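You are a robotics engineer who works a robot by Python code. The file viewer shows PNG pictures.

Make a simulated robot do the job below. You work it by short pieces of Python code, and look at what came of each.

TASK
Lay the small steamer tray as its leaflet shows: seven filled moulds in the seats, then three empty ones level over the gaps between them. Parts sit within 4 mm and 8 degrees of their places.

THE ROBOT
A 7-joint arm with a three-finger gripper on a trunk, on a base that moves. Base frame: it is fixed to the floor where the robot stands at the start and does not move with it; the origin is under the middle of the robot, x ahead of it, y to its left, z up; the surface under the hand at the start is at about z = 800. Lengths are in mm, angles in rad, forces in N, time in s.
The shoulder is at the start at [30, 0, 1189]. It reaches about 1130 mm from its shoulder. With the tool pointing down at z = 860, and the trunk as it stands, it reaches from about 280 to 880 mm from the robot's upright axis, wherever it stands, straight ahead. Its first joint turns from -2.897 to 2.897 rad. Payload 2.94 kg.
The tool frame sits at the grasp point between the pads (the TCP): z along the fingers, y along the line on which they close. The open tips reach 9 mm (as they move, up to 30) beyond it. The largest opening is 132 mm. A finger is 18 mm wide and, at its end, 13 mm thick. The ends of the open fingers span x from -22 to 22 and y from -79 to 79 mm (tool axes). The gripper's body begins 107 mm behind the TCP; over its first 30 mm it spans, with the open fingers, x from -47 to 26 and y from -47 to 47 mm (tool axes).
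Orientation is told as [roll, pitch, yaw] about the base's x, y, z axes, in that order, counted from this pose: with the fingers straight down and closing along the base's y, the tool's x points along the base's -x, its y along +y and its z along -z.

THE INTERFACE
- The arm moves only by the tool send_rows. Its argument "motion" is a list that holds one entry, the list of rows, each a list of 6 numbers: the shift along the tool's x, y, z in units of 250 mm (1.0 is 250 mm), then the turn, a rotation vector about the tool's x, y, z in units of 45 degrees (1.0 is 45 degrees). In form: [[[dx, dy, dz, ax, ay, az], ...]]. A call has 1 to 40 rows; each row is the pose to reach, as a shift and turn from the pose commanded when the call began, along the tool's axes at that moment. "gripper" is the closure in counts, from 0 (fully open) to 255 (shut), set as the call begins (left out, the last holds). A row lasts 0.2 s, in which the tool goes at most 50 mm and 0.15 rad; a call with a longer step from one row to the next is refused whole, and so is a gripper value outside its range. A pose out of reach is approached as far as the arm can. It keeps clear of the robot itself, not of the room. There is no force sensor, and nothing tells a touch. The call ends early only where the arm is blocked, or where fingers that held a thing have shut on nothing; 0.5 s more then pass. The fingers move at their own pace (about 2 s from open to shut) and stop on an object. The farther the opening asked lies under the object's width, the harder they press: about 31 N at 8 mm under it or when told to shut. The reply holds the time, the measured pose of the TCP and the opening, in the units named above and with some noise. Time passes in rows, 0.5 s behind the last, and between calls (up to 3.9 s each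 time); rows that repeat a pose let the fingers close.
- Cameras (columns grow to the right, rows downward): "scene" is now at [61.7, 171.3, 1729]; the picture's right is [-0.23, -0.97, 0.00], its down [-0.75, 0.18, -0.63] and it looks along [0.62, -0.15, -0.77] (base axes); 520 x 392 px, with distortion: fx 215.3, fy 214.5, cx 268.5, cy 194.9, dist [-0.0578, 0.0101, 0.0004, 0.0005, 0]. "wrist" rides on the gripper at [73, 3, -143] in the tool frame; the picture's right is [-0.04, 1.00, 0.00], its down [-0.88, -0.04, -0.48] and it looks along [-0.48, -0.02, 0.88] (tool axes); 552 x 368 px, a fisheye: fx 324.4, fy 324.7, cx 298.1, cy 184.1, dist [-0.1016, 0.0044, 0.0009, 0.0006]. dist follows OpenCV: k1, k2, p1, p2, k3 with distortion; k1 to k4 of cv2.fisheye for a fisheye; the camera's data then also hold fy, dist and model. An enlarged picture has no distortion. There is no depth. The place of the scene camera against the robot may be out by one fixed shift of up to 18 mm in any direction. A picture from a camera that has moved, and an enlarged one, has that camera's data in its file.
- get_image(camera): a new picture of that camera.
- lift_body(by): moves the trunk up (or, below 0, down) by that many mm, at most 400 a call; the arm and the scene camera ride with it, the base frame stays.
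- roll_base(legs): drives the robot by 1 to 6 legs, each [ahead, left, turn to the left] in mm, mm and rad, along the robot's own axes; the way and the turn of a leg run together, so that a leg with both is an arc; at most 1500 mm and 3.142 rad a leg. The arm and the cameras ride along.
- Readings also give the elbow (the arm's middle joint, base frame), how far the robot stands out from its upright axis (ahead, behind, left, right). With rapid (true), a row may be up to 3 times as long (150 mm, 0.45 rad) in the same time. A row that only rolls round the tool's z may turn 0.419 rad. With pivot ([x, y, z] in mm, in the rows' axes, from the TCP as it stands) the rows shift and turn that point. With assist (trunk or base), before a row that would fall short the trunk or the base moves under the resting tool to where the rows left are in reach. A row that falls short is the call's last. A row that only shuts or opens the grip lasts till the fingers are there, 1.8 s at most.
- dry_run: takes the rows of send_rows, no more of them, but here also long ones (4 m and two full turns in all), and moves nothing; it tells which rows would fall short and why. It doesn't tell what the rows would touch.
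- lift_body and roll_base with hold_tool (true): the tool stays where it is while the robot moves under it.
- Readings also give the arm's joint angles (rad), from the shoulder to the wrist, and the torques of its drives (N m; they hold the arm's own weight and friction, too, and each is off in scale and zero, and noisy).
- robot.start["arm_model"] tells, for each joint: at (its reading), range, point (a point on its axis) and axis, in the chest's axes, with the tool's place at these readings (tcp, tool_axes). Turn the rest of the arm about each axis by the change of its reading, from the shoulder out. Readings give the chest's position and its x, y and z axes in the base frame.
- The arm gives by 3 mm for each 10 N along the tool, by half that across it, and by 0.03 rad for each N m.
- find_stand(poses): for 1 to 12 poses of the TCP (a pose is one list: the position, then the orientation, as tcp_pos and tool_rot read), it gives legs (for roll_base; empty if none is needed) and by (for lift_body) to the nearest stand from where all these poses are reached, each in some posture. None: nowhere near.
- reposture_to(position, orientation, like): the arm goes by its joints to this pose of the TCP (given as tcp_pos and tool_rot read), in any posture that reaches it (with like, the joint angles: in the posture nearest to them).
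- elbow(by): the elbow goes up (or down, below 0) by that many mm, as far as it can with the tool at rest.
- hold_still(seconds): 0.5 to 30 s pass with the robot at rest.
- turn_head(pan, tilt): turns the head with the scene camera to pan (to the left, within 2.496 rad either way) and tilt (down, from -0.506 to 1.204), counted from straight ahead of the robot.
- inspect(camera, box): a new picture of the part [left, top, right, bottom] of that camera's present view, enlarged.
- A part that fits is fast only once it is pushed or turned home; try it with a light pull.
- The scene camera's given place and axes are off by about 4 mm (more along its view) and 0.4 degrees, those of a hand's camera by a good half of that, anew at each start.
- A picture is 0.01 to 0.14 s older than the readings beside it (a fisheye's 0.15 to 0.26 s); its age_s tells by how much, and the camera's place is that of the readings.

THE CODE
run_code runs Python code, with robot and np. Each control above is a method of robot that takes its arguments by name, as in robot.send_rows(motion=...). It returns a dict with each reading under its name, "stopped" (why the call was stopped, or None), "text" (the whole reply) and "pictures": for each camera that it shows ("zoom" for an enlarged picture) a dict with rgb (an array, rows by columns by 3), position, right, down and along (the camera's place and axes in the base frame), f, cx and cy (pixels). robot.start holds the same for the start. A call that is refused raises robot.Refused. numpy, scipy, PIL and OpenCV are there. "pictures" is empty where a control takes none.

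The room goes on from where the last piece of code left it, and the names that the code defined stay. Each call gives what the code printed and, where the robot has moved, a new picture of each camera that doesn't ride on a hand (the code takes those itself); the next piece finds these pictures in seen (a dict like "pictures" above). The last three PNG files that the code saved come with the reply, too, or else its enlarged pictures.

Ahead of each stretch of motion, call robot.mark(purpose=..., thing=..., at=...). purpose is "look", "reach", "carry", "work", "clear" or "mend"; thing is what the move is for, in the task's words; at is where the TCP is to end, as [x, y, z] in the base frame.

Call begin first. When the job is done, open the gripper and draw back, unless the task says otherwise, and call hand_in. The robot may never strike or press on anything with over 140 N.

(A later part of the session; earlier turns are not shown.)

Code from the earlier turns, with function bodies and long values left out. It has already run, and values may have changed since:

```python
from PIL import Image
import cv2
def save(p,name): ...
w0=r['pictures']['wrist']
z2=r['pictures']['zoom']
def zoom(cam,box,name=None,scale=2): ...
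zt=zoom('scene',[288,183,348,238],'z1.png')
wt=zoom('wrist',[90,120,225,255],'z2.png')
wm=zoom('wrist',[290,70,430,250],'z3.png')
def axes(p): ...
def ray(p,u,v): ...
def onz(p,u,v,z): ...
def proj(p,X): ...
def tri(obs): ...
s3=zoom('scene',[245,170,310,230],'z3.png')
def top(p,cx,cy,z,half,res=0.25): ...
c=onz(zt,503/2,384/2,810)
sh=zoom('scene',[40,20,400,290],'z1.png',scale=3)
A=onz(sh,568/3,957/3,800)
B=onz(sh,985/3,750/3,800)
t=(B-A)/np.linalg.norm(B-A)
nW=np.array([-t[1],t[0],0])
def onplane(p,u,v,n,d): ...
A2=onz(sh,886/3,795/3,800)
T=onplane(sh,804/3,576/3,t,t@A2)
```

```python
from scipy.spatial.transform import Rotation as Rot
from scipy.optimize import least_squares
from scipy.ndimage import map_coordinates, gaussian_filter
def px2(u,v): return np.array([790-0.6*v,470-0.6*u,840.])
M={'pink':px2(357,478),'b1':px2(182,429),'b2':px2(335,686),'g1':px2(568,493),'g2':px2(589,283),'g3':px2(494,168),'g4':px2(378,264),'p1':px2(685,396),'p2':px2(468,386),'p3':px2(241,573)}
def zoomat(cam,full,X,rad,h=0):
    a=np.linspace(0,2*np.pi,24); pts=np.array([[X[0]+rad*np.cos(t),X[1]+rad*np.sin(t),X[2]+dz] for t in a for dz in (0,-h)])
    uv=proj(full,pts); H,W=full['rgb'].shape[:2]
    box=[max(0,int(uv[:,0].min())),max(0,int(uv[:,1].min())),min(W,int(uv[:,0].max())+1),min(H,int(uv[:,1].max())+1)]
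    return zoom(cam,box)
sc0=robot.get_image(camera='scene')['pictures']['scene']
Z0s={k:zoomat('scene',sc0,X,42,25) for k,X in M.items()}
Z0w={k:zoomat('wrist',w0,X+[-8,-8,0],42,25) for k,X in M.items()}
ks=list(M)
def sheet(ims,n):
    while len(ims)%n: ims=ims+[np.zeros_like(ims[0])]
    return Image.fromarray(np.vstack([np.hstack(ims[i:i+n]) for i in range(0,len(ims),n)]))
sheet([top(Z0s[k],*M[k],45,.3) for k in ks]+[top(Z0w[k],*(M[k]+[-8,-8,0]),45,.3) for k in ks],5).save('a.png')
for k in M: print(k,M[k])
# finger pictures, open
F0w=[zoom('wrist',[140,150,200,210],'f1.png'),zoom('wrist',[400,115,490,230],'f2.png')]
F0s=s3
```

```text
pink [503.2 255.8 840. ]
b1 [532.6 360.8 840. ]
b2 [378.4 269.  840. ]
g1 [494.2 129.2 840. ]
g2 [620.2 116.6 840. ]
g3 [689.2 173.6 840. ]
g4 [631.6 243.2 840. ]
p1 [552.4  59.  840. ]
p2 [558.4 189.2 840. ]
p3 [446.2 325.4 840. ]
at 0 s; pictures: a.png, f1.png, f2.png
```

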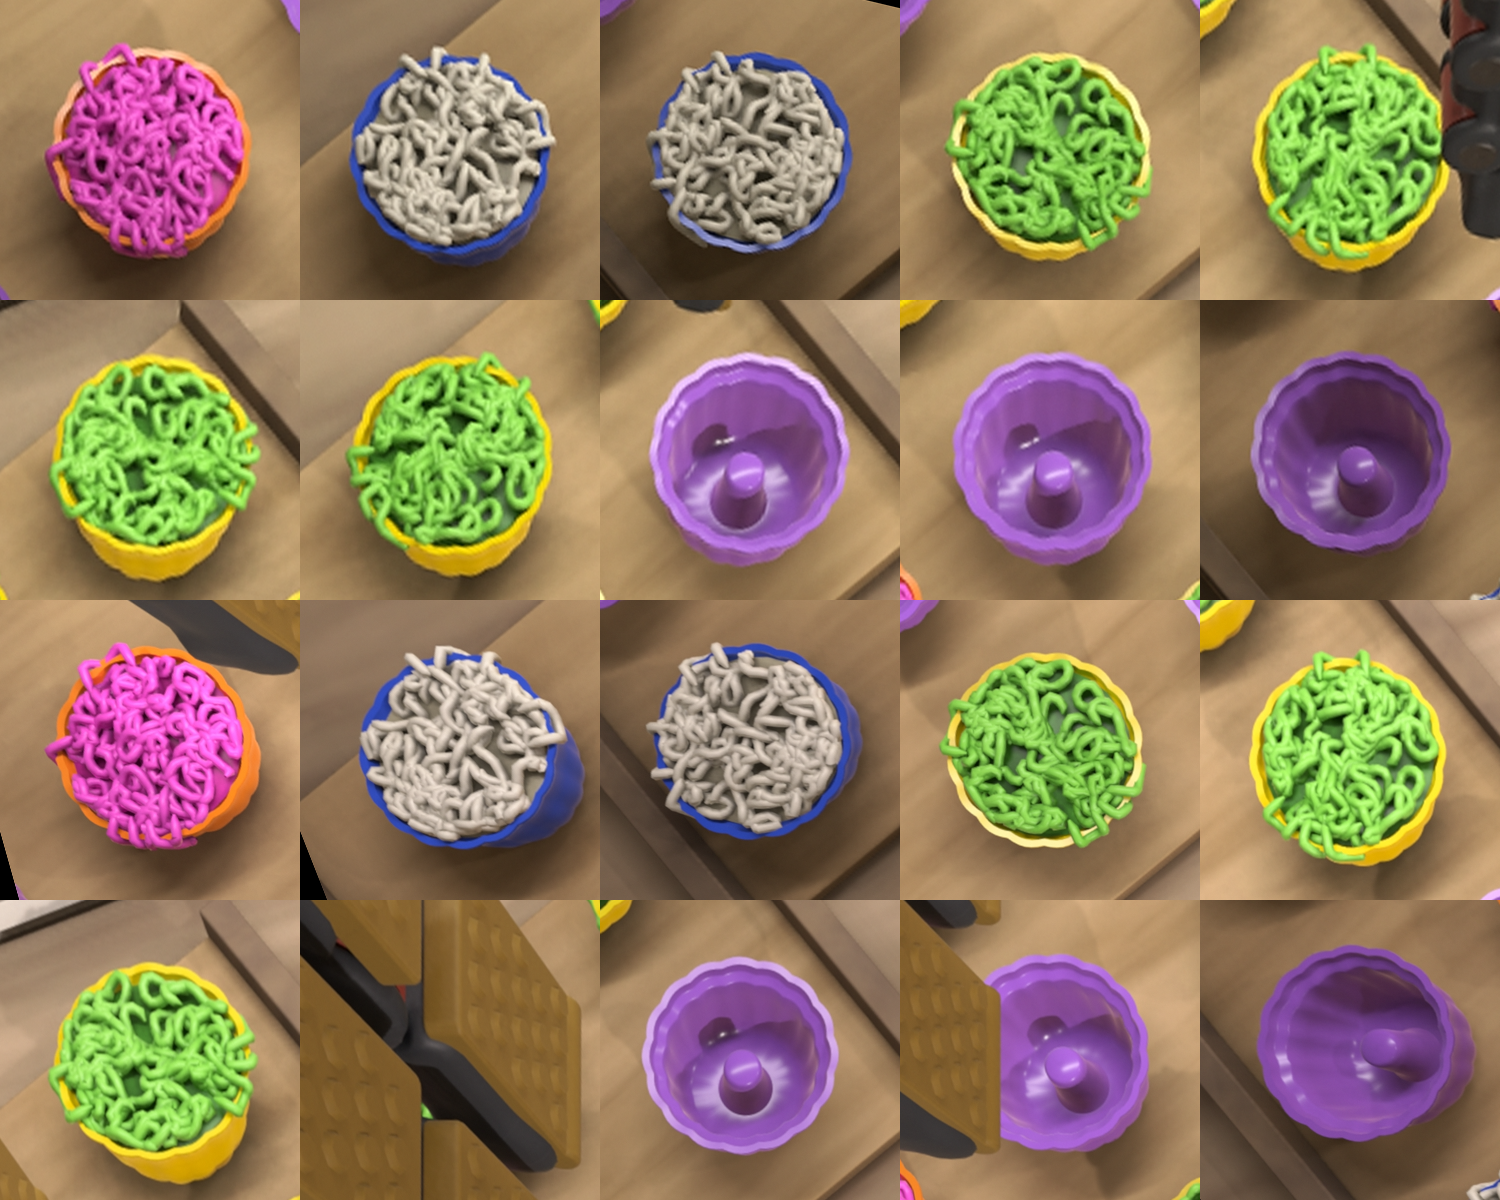

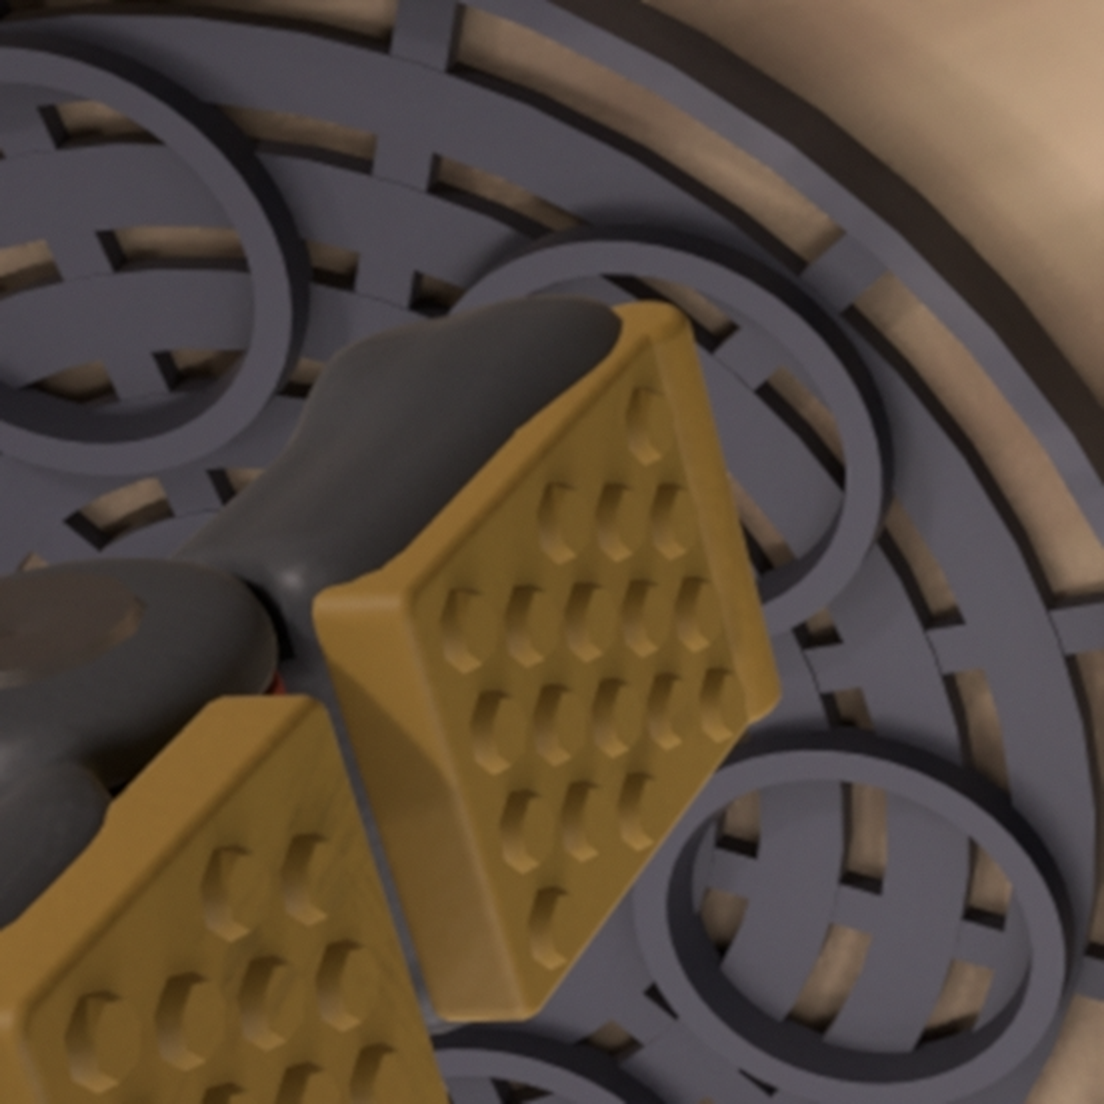

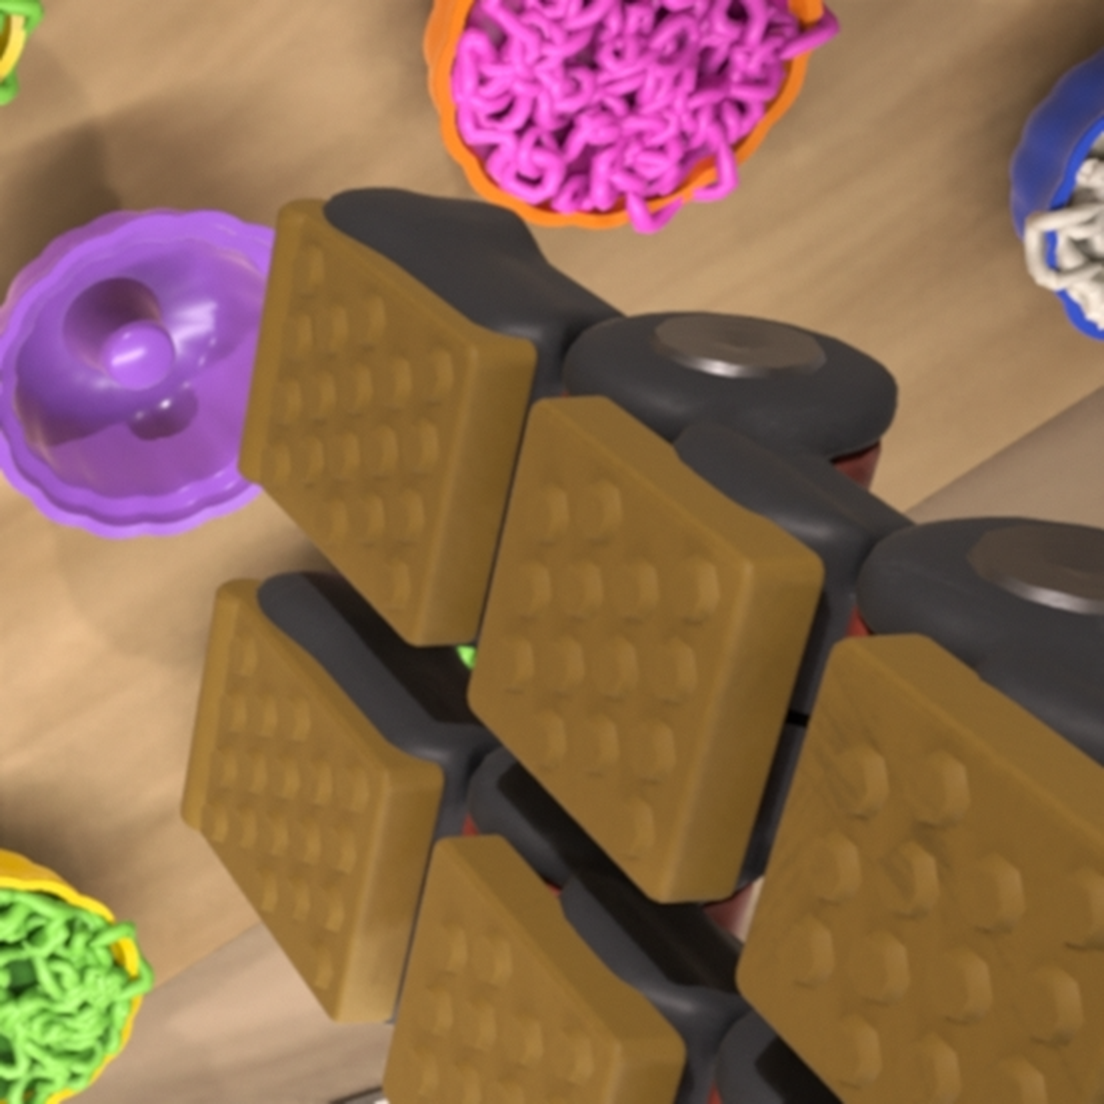

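```python
R0=np.diag([-1.,1,-1])
def Rrpy(rpy): return Rot.from_euler('xyz',rpy).as_matrix()@R0
def Ryaw(y): return Rrpy([0,0,y])
cmd=np.array([456.9,25.0,1097.9,0.0])   # x,y,z,yaw as commanded
LOG=[(cmd.copy(),np.array(robot.start['tcp_pos']),np.array(robot.start['tool_rot']),0,132.4)]
def plan(segs,start=None,hold=0):
    # segs: (delta4, first row, number of rows); overlapping eased strokes
    s=cmd if start is None else start
    n=int(np.ceil(max(a+b for _,a,b in segs))); out=[]
    for i in range(1,n+1):
        p=s.copy()
        for d,a,b in segs:
            u=np.clip((i-a)/b,0,1); p=p+np.array(d,float)*(0.5-0.5*np.cos(np.pi*u))
        out.append(p)
    return out+[out[-1]]*hold
def rows(poses):
    Rc=Ryaw(cmd[3]); out=[]
    for p in poses:
        out.append([float(x) for x in np.r_[Rc.T@(p[:3]-cmd[:3])/250, 0,0,-(p[3]-cmd[3])/(np.pi/4)]])
    return [out]
grip=0
def go(poses,g=None):
    global cmd,grip,last
    kw={} if g is None else {'gripper':int(g)}
    r=robot.send_rows(motion=rows(poses),**kw); last=r
    if g is not None: grip=g
    cmd=np.array(poses[-1],float)
    LOG.append((cmd.copy(),np.array(r['tcp_pos']),np.array(r['tool_rot']),grip,r['finger_gap']))
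    print('t',r['time_s'],'cmd',cmd[:3],round(cmd[3],3),'tcp',r['tcp_pos'],r['tool_rot'],'gap',r['finger_gap'],'stopped',r['stopped'],'elbow',r.get('elbow'))
    if r['stopped']: print(r['text']); raise RuntimeError('stopped')
    return r
tgt=np.array([496,247,930,0.]); d=tgt-cmd
P=plan([([d[0],d[1],0,0],0,10),([0,0,d[2],0],1,11)])
print(robot.dry_run(motion=rows(P))['text'])
robot.mark(purpose='reach',thing='pink filled mould',at=[496,247,860])
r=go(P,100); print(r['text'])
w1=robot.get_image(camera='wrist')['pictures']['wrist']; Image.fromarray(w1['rgb']).resize((1104,736),Image.LANCZOS).save('w.png'); print(w1['position'],w1['along'])
sc1=robot.get_image(camera='scene')['pictures']['scene']; print(sc1['position'])
L1=zoom('scene',[215,112,310,205],'z1.png',3)
```

```text
every row is in reach
t 3.5 cmd [496. 247. 930.] 0.0 tcp [494.6, 244.5, 932.2] [-0.005, 0.003, 0.001] gap 80.1 stopped None elbow [258.7, 120.9, 1525.5]
time_s: 3.5
tcp_pos: [494.6, 244.5, 932.2]
tool_rot: [-0.005, 0.003, 0.001]
finger_gap: 80.1
joint angles: [-0.485, 0.316, 0.494, 1.752, 0.0, 0.579, 0.485]
joint torques: [1.91, -27.89, -20.19, -9.84, 0.24, -0.14, -0.07]
elbow: [258.7, 120.9, 1525.5]
joints allow a turn about the tool's z of: [2.443, -3.491]
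trunk travel left (down, up): [-253.0, 287.0]
robot x, y, heading: [-1.0, 0.9, 0.001]
stands out: [561.0, 270.0, 307.0, 270.0]
chest position: [4.3, 3.3, 1187.7]
chest axes: [[1.0, 0.0, -0.0041], [0.0, 1.0, -0.0028], [0.0041, 0.0028, 1.0]]
head pan, tilt: [-0.234, 0.883]
[ 421.   248.8 1073.4] [ 0.47 -0.02 -0.88]
[  63.5  174.3 1728.6]
at 3 s; pictures: scene, w.png, z1.png
```

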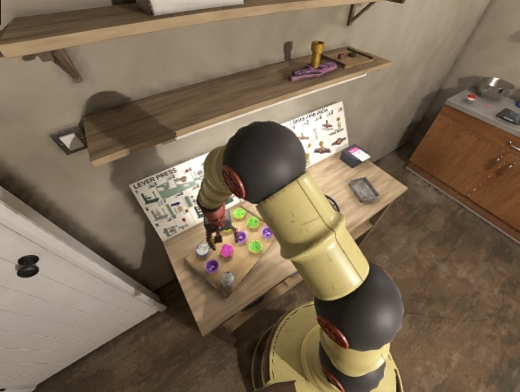

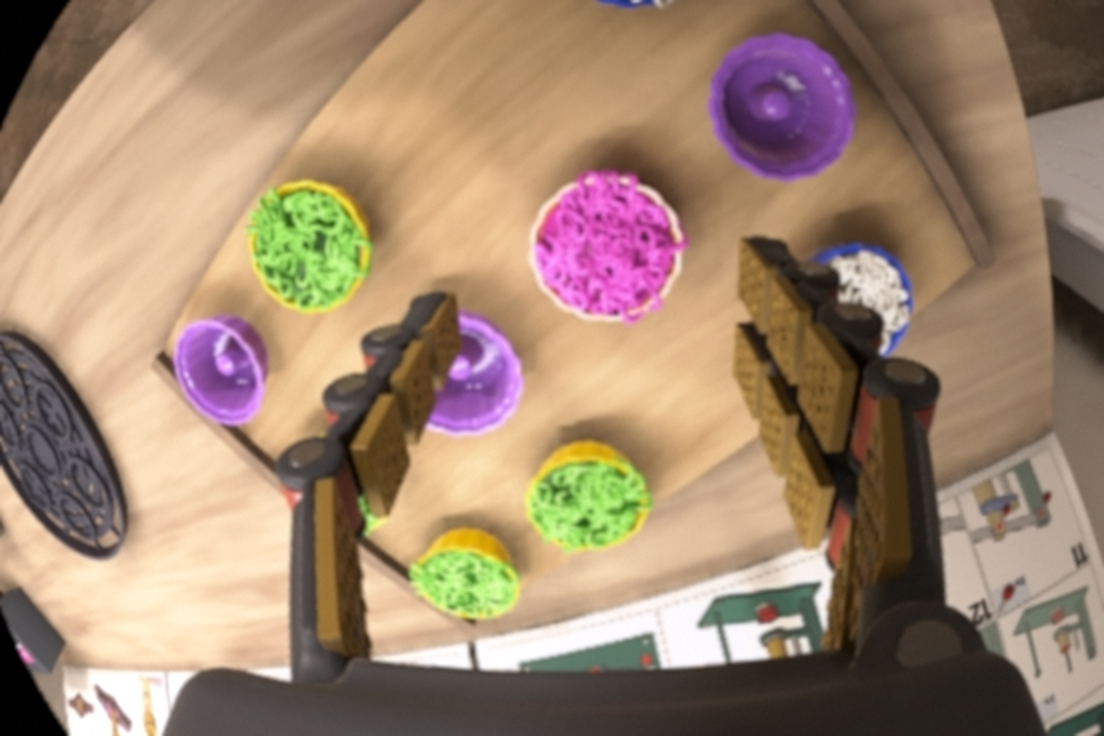

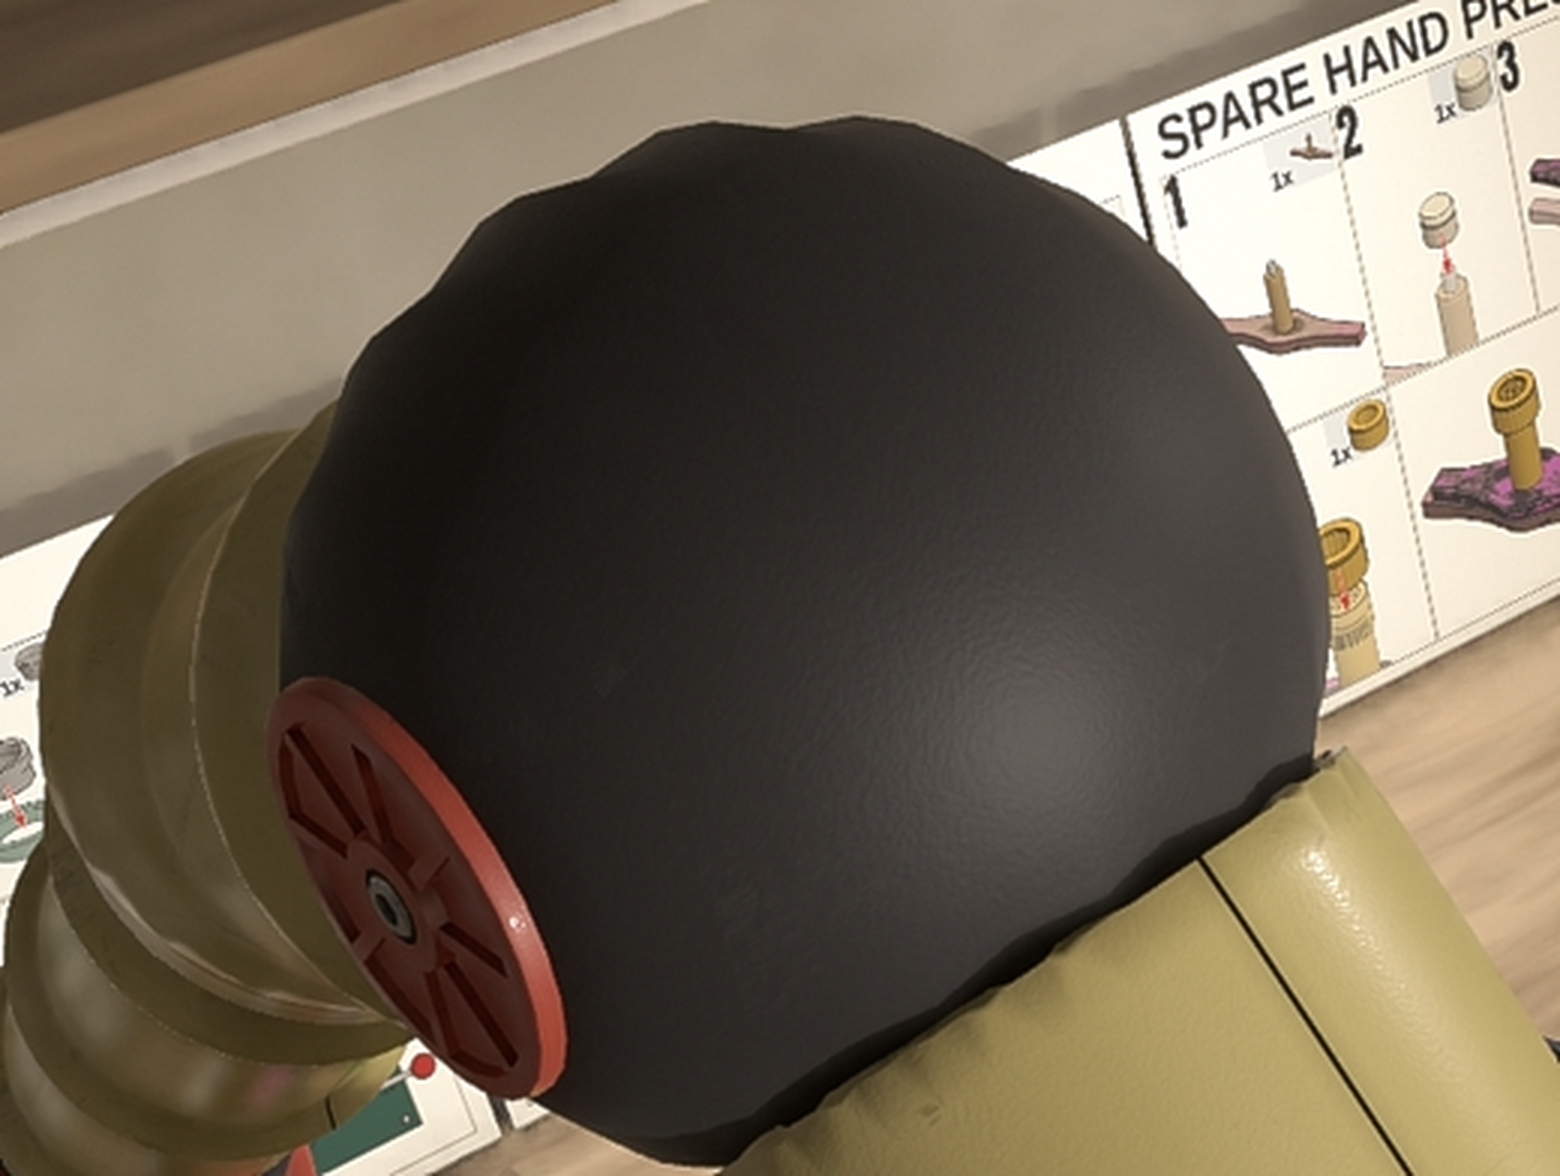

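```python
vis=['pink','b1','g1','g3','g4','p1','p2','p3']
Z1w={k:zoomat('wrist',w1,M[k]+[-8,-8,0],42,25) for k in vis}
sheet([top(Z1w[k],*(M[k]+[-8,-8,0]),45,.225) for k in vis],4).save('a.png')
F1w=[zoom('wrist',[190,130,410,230],'f1.png')]
F1s=zoom('scene',[198,212,246,262],'f2.png')
T1w=zoom('wrist',[0,160,75,285])
def topinv(cx,cy,z,half,res,uv):
    uv=np.atleast_2d(uv); return np.c_[cx+half-(uv[:,1]+.5)*res, cy+half-(uv[:,0]+.5)*res, np.full(len(uv),z)]
sift=cv2.SIFT_create(contrastThreshold=0.01)
def ties(pa,pb,Xa,Xb,half=32,res=.2,tol=3):
    ia=top(pa,*Xa,half,res); ib=top(pb,*Xb,half,res)
    f=lambda im: sift.detectAndCompute(im.max(2),None)
    ka,da=f(ia);kb,db=f(ib)
    ms=[m for m,n in cv2.BFMatcher().knnMatch(da,db,k=2) if m.distance<0.75*n.distance]
    if len(ms)<4: return np.zeros((0,2)),np.zeros((0,2))
    ua=np.array([ka[m.queryIdx].pt for m in ms]);ub=np.array([kb[m.trainIdx].pt for m in ms])
    d=(ub-ua)*res; ok=np.linalg.norm(d-np.median(d,0),axis=1)<tol
    return proj(pa,topinv(*Xa,half,res,ua[ok])),proj(pb,topinv(*Xb,half,res,ub[ok]))
for k in ['pink','b1','g1','g3']:
    ua,ub=ties(Z0w[k],Z1w[k],M[k]+[-8,-8,0],M[k]+[-8,-8,0])
    T=[tri([(Z0w[k],*a),(Z1w[k],*b)]) for a,b in zip(ua,ub)]
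    if T: print(k,len(T),np.percentile([t[0][2] for t in T],[5,25,50,75,95]),np.median([t[1][0] for t in T]))
```

```text
pink 105 [837.19 838.74 839.42 839.94 840.56] 0.2239522920821499
b1 83 [836.22 838.43 839.18 840.1  840.4 ] 0.19591270975331715
g1 83 [837.26 838.62 839.47 840.05 840.49] 0.2517697330681149
g3 54 [839.02 839.86 840.51 840.77 841.29] 0.11553274588434136
at 3 s; pictures: a.png, f1.png, f2.png
```

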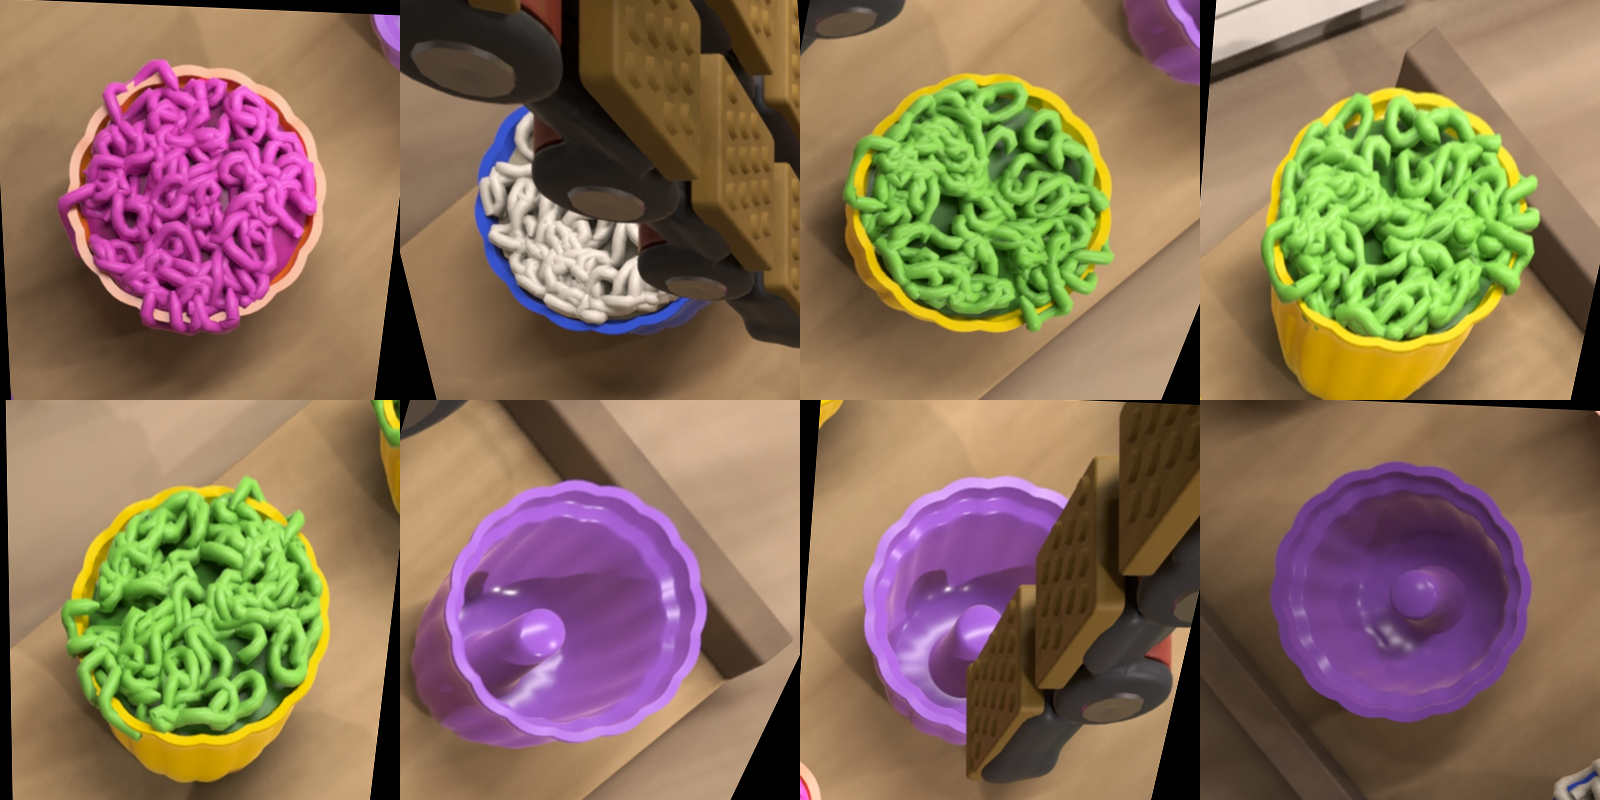

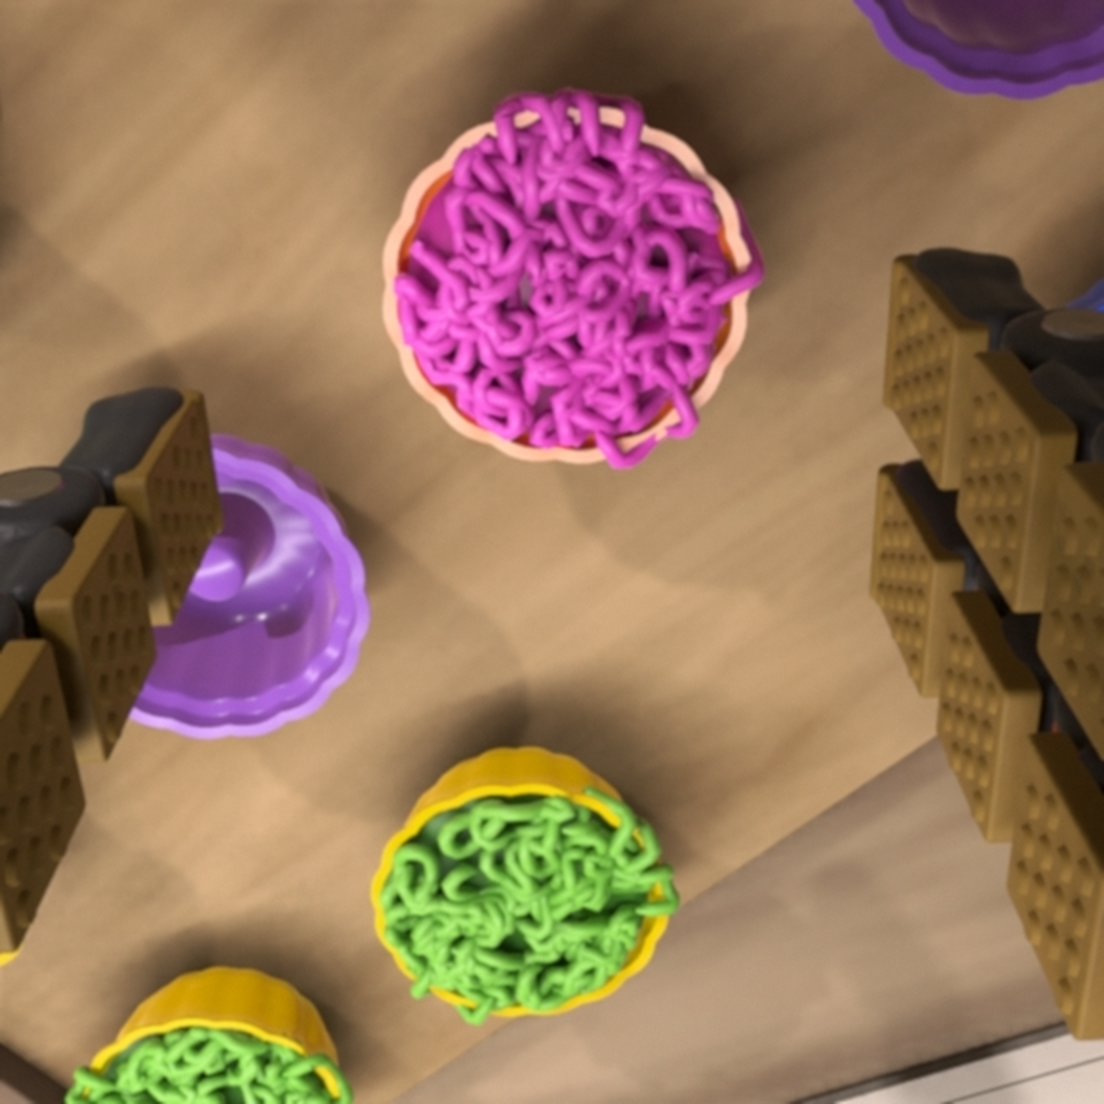

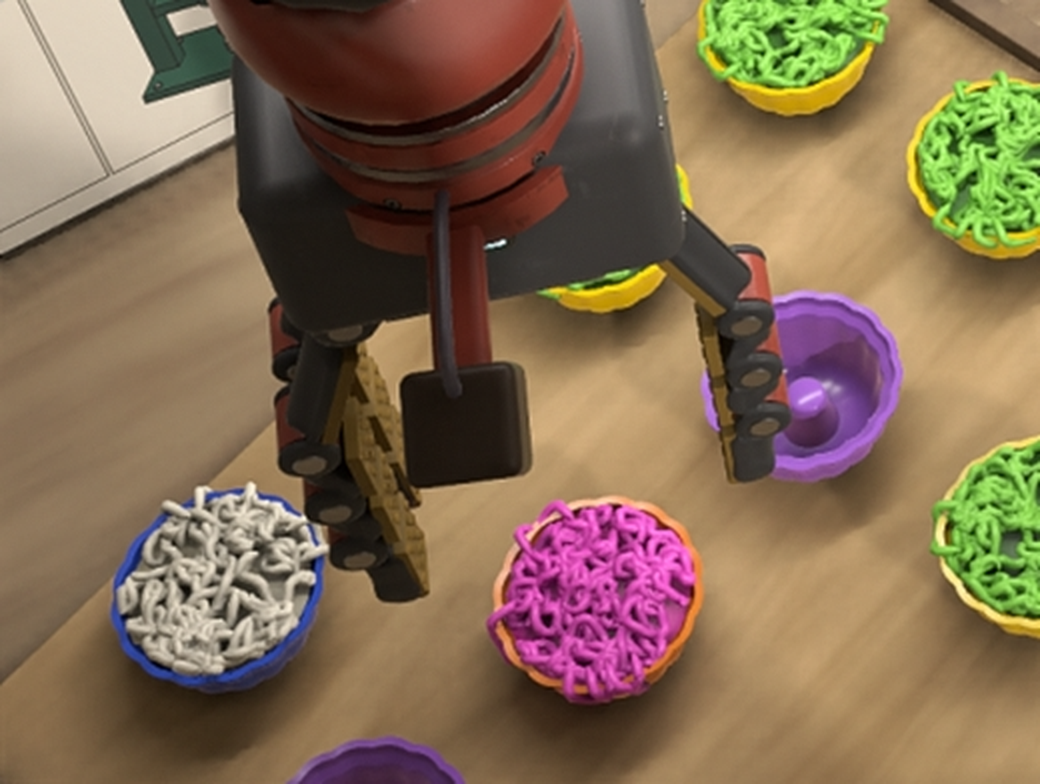

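```python
def intool(p,tcp,rpy):
    R=Rrpy(rpy); q=dict(p); q['position']=R.T@(np.array(p['position'])-tcp)
    for k in('right','down','along'): q[k]=R.T@np.array(p[k])
    return q
q0a=intool(F0w[0],LOG[0][1],LOG[0][2]);q0b=intool(F0w[1],LOG[0][1],LOG[0][2]);q1=intool(F1w[0],LOG[1][1],LOG[1][2])
print(q0a['position'],q1['position'],q0a['along']*1000,q1['along']*1000)
ex=np.array([1.,0,0]);ey=np.array([0,1.,0])
for q,pts,h in [(q0a,[(690,318,9),(780,700,-9)],-66.2),(q0b,[(280,208,22),(238,475,4),(219,588,-4),(181,818,-22)],66.2),(q1,[(204,395,9),(222,530,-9)],-40),(q1,[(892,260,22),(883,400,4),(879,469,-4),(869,594,-22)],40)]:
    for u,v,x in pts: print(onplane(q,u/2-.25,v/2-.25,ex,x),onplane(q,u/2-.25,v/2-.25,ey,h))
    print()
# rim fit: outer edge of rim in rectified view
def rimfit(p,X,R=28.6,half=40,res=.2,iters=3,mask=None,fixR=False,show=None):
    X=np.array(X,float); im=top(p,*X,half,res); lab=cv2.cvtColor(im,cv2.COLOR_RGB2LAB).astype(float); lab=gaussian_filter(lab,(1,1,0))
    c=X[:2].copy(); th=np.linspace(0,2*np.pi,240,endpoint=False)
    if mask is not None: th=th[mask(th)]
    def samp(c,rr):
        x=c[0]+np.cos(th)[:,None]*rr; y=c[1]+np.sin(th)[:,None]*rr
        return np.stack([map_coordinates(lab[...,i],[(X[0]+half-x)/res-.5,(X[1]+half-y)/res-.5],order=1) for i in range(3)],-1)
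    best=None
    for dx in np.arange(-5,5.1,1):
        for dy in np.arange(-5,5.1,1):
            s=samp(c+[dx,dy],np.array([R-1.1,R+1.1])); g=np.minimum(np.linalg.norm(s[:,0]-s[:,1],axis=1),40).sum()
            if best is None or g>best[0]: best=(g,dx,dy)
    c=c+best[1:]; r=R
    for it in range(iters):
        rr=np.arange(r-1.3,r+1.31,.1); s=samp(c,rr); g=np.linalg.norm(np.gradient(s,axis=1),axis=2); j=g.argmax(1); ok=(j>0)&(j<len(rr)-1)&(g.max(1)>1)
        pts=np.c_[c[0]+np.cos(th)*rr[j],c[1]+np.sin(th)*rr[j]][ok]
        f=least_squares(lambda q:np.hypot(*(pts-q[:2]).T)-(R if fixR else q[2]),np.r_[c,r],loss='soft_l1',f_scale=.5); c=f.x[:2]; r=R if fixR else f.x[2]
    if show is not None:
        im=im.copy()
        for x,y in pts: cv2.circle(im,(int((X[1]+half-y)/res),int((X[0]+half-x)/res)),1,(255,0,0),-1)
        cv2.circle(im,(int(16*((X[1]+half-c[1])/res-.5)),int(16*((X[0]+half-c[0])/res-.5))),int(16*r/res),(0,255,255),1,cv2.LINE_AA,4); show.append(im)
    return np.r_[c,X[2]],r,proj(p,np.r_[c,X[2]])
ims=[];OBS={}
for k in M:
    OBS[k]=[]
    for Z in (Z0w,Z1w):
        if k in Z and not(k=='g4' and Z is Z0w) and not (k in('b1',) and Z is Z1w):
            c,r,uv=rimfit(Z[k],M[k]+[-8,-8,0],show=ims); OBS[k].append((Z[k],*uv)); print(k,c,round(r,2))
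    if len(OBS[k])>1: print('   ',tri(OBS[k]))
sheet(ims,4).save('a.png')
```

```text
[  75.24    2.55 -142.63] [  74.02    3.67 -141.  ] [-475.16  -19.14  879.79] [-475.22  -19.57  879.69]
[  9.   -67.01  10.76] [  9.77 -66.2    8.97]
[ -9.   -67.43  10.94] [ -7.52 -66.2    8.24]

[22.   67.29 10.19] [22.9  66.2   7.61]
[ 4.   67.28  9.99] [ 5.19 66.2   7.45]
[-4.   67.03  9.52] [-2.98 66.2   7.57]
[-22.    66.97   9.53] [-20.83  66.2    7.71]

[  9.   -38.66  26.81] [  6.94 -40.    32.13]
[ -9.   -39.22  27.26] [-10.51 -40.    30.31]

[22.   40.93 25.69] [23.3  40.   21.51]
[ 4.   41.61 28.59] [ 6.98 40.   21.38]
[-4.   41.19 26.38] [-1.53 40.   21.08]
[-22.    41.27  27.7 ] [-18.76  40.    22.  ]

pink [496.17 248.13 840.  ] 27.93
pink [494.85 249.   840.  ] 27.99
    (array([496.08, 249.03, 838.12]), [np.float64(0.6074954194208819), np.float64(0.6074954194208076)])
b1 [525.59 350.96 840.  ] 27.86
b2 [372.83 261.77 840.  ] 27.82
g1 [485.25 121.35 840.  ] 28.88
g1 [484.61 124.28 840.  ] 28.56
    (array([485.94, 122.21, 836.19]), [np.float64(0.28598363382848296), np.float64(0.28598363382840364)])
g2 [611.3  110.11 840.  ] 28.4
g3 [679.1  165.01 840.  ] 28.35
g3 [677.11 164.95 840.  ] 28.68
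    (array([678.74, 164.82, 839.39]), [np.float64(0.6977774920851408), np.float64(0.6977774920853622)])
g4 [621.23 235.48 840.  ] 28.27
p1 [541.33  53.91 840.  ] 28.07
p1 [541.93  56.36 840.  ] 29.12
    (array([542.89,  54.15, 837.23]), [np.float64(0.42603528667786006), np.float64(0.4260352866778041)])
p2 [549.82 180.95 840.  ] 29.23
p2 [549.22 183.55 840.  ] 28.59
    (array([551.44, 182.45, 836.04]), [np.float64(0.03941478621081679), np.float64(0.03941478621084294)])
p3 [439.16 316.48 840.  ] 28.34
p3 [439.98 317.16 840.  ] 29.06
    (array([439.77, 317.73, 838.21]), [np.float64(0.35960674524514663), np.float64(0.3596067452452145)])
at 3 s; pictures: a.png
```

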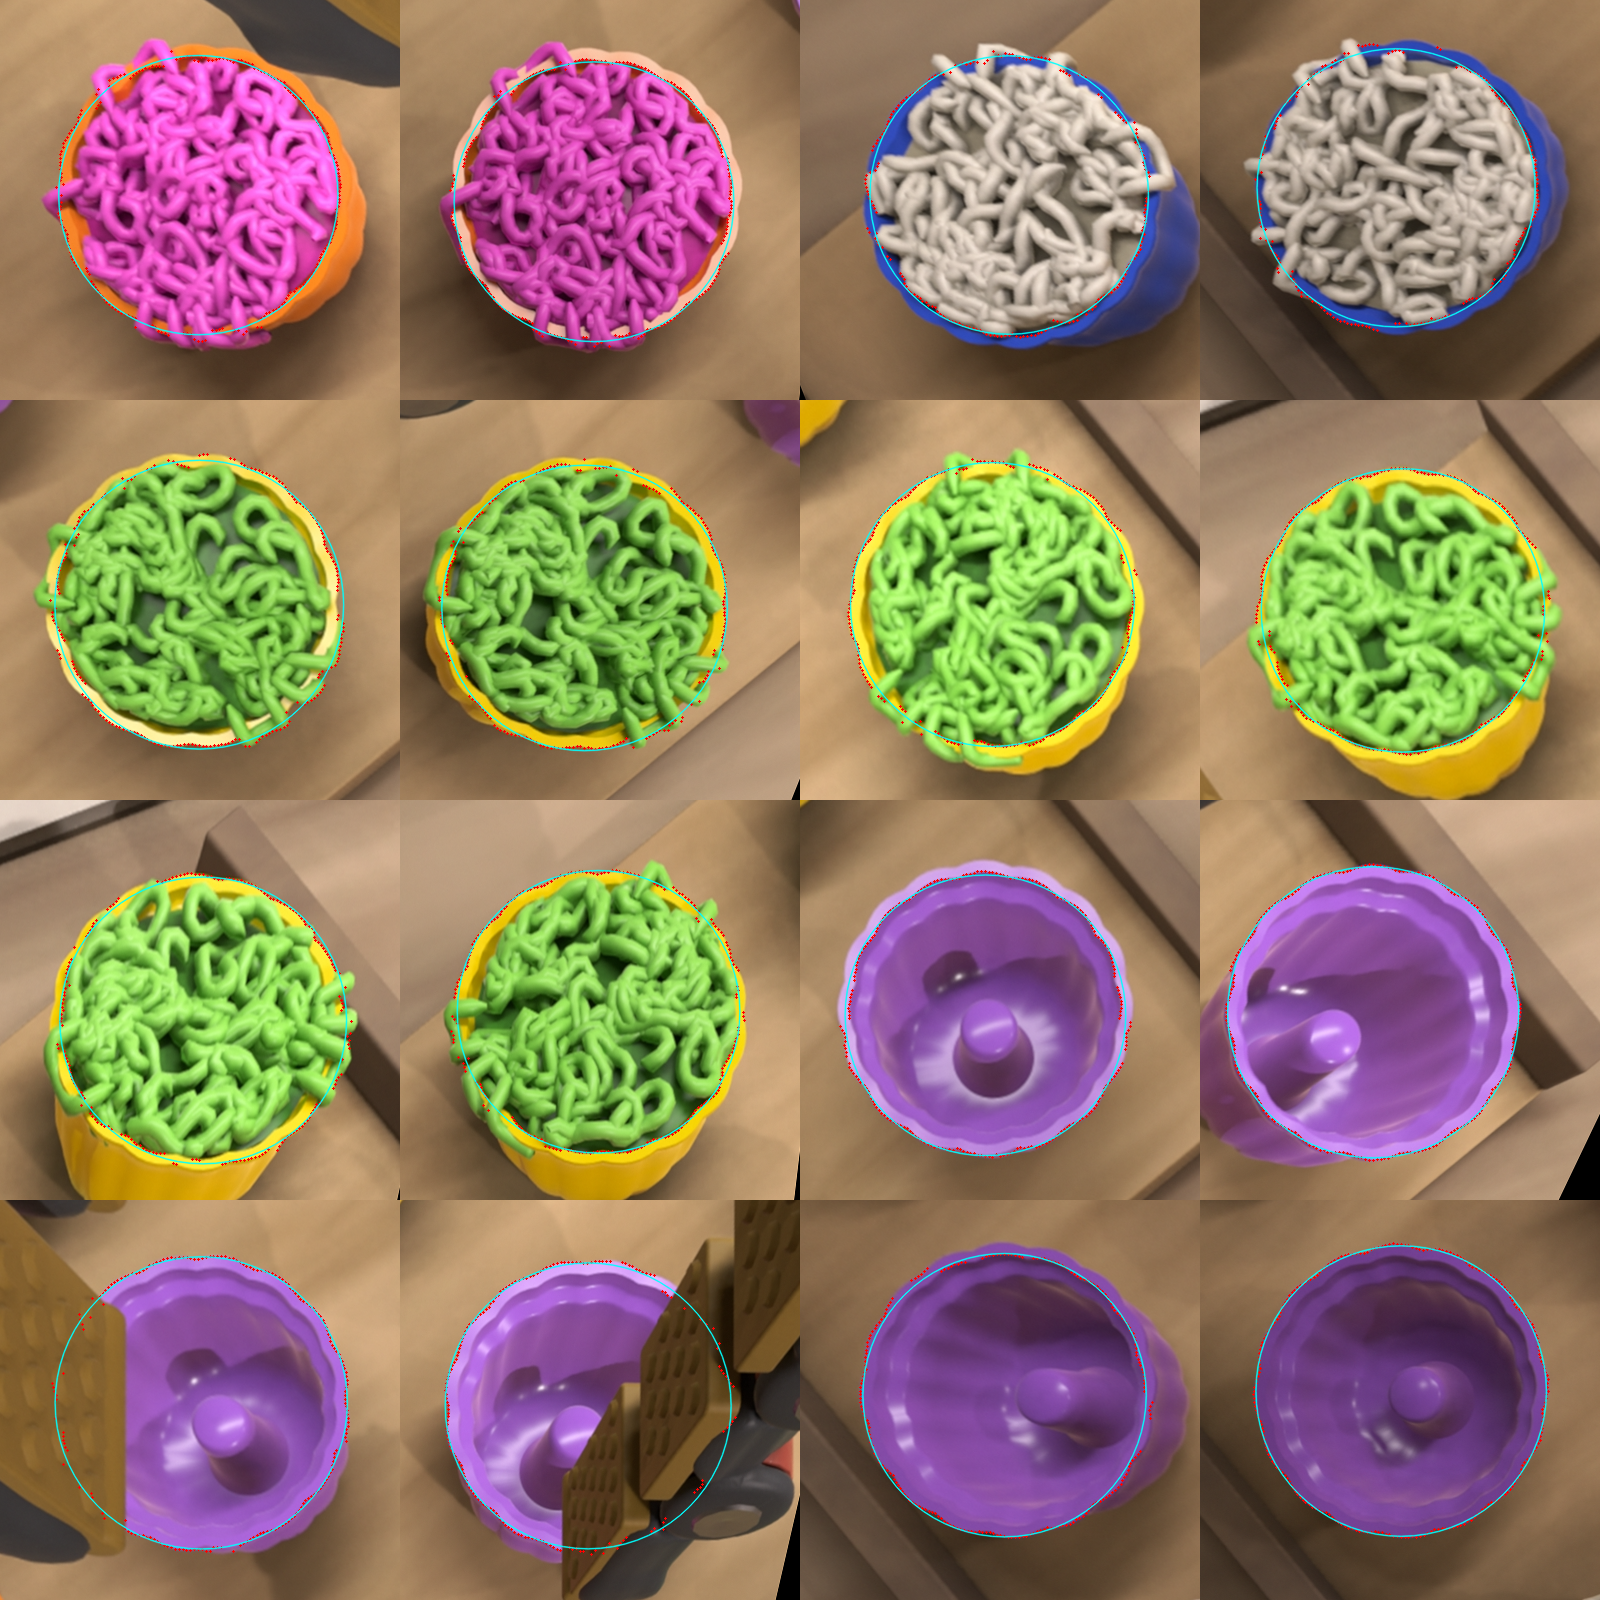

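```python
def sampler(p,X,half=40,res=.2,sig=1):
    im=top(p,*X,half,res); lab=gaussian_filter(cv2.cvtColor(im,cv2.COLOR_RGB2LAB).astype(float),(sig,sig,0))
    def s(x,y): return np.stack([map_coordinates(lab[...,i],[(X[0]+half-x)/res-.5,(X[1]+half-y)/res-.5],order=1) for i in range(3)],-1)
    return im,s
X=np.array([440.2,317.9,837.5]); im,s=sampler(Z1w['p3'],X)
th=np.linspace(0,2*np.pi,720,endpoint=False); rr=np.arange(27,32,.05)
v=s(X[0]+np.cos(th)[:,None]*rr,X[1]+np.sin(th)[:,None]*rr)[...,2]; e=rr[np.gradient(v,axis=1).argmax(1)]
F=np.fft.rfft(e)/360; print(e.mean(),e.max(),e.min(),[(i,round(abs(F[i]),2)) for i in np.argsort(-abs(F))[1:6]])
# board corner
for (a,b) in [((Z0w['g3'],M['g3']+[-8,-8,0],.3,(208,3)),(Z1w['g3'],M['g3']+[-8,-8,0],.225,(232,30)))]:
    print(tri([(p,*proj(p,topinv(*X,45,res,uv))[0]) for p,X,res,uv in (a,b)]))
print(tri([(wm,31/2,495/2),(Z1w['p1'],*proj(Z1w['p1'],topinv(*(M['p1']+[-8,-8,0]),45,.225,(393,240)))[0])]))
print(tri([(wm,52/2,474/2),(Z1w['p1'],*proj(Z1w['p1'],topinv(*(M['p1']+[-8,-8,0]),45,.225,(364,263)))[0])]))
Image.fromarray(np.hstack([top(wt,624,-228,810,130,.35),top(T1w,624,-228,810,130,.35)])).save('a.png')
```

```text
29.37965277777781 29.85000000000004 28.800000000000026 [(np.int64(16), np.float64(0.37)), (np.int64(32), np.float64(0.07)), (np.int64(48), np.float64(0.02)), (np.int64(1), np.float64(0.02)), (np.int64(2), np.float64(0.02))]
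(array([737.95, 152.55, 825.27]), [np.float64(0.14559027473013822), np.float64(0.1455902747298119)])
(array([544.84, -13.27, 819.88]), [np.float64(0.2679477787370596), np.float64(0.2679477787369204)])
(array([539.91,  -7.62, 818.46]), [np.float64(0.24463502297353798), np.float64(0.244635022973503)])
at 3 s; pictures: a.png
```

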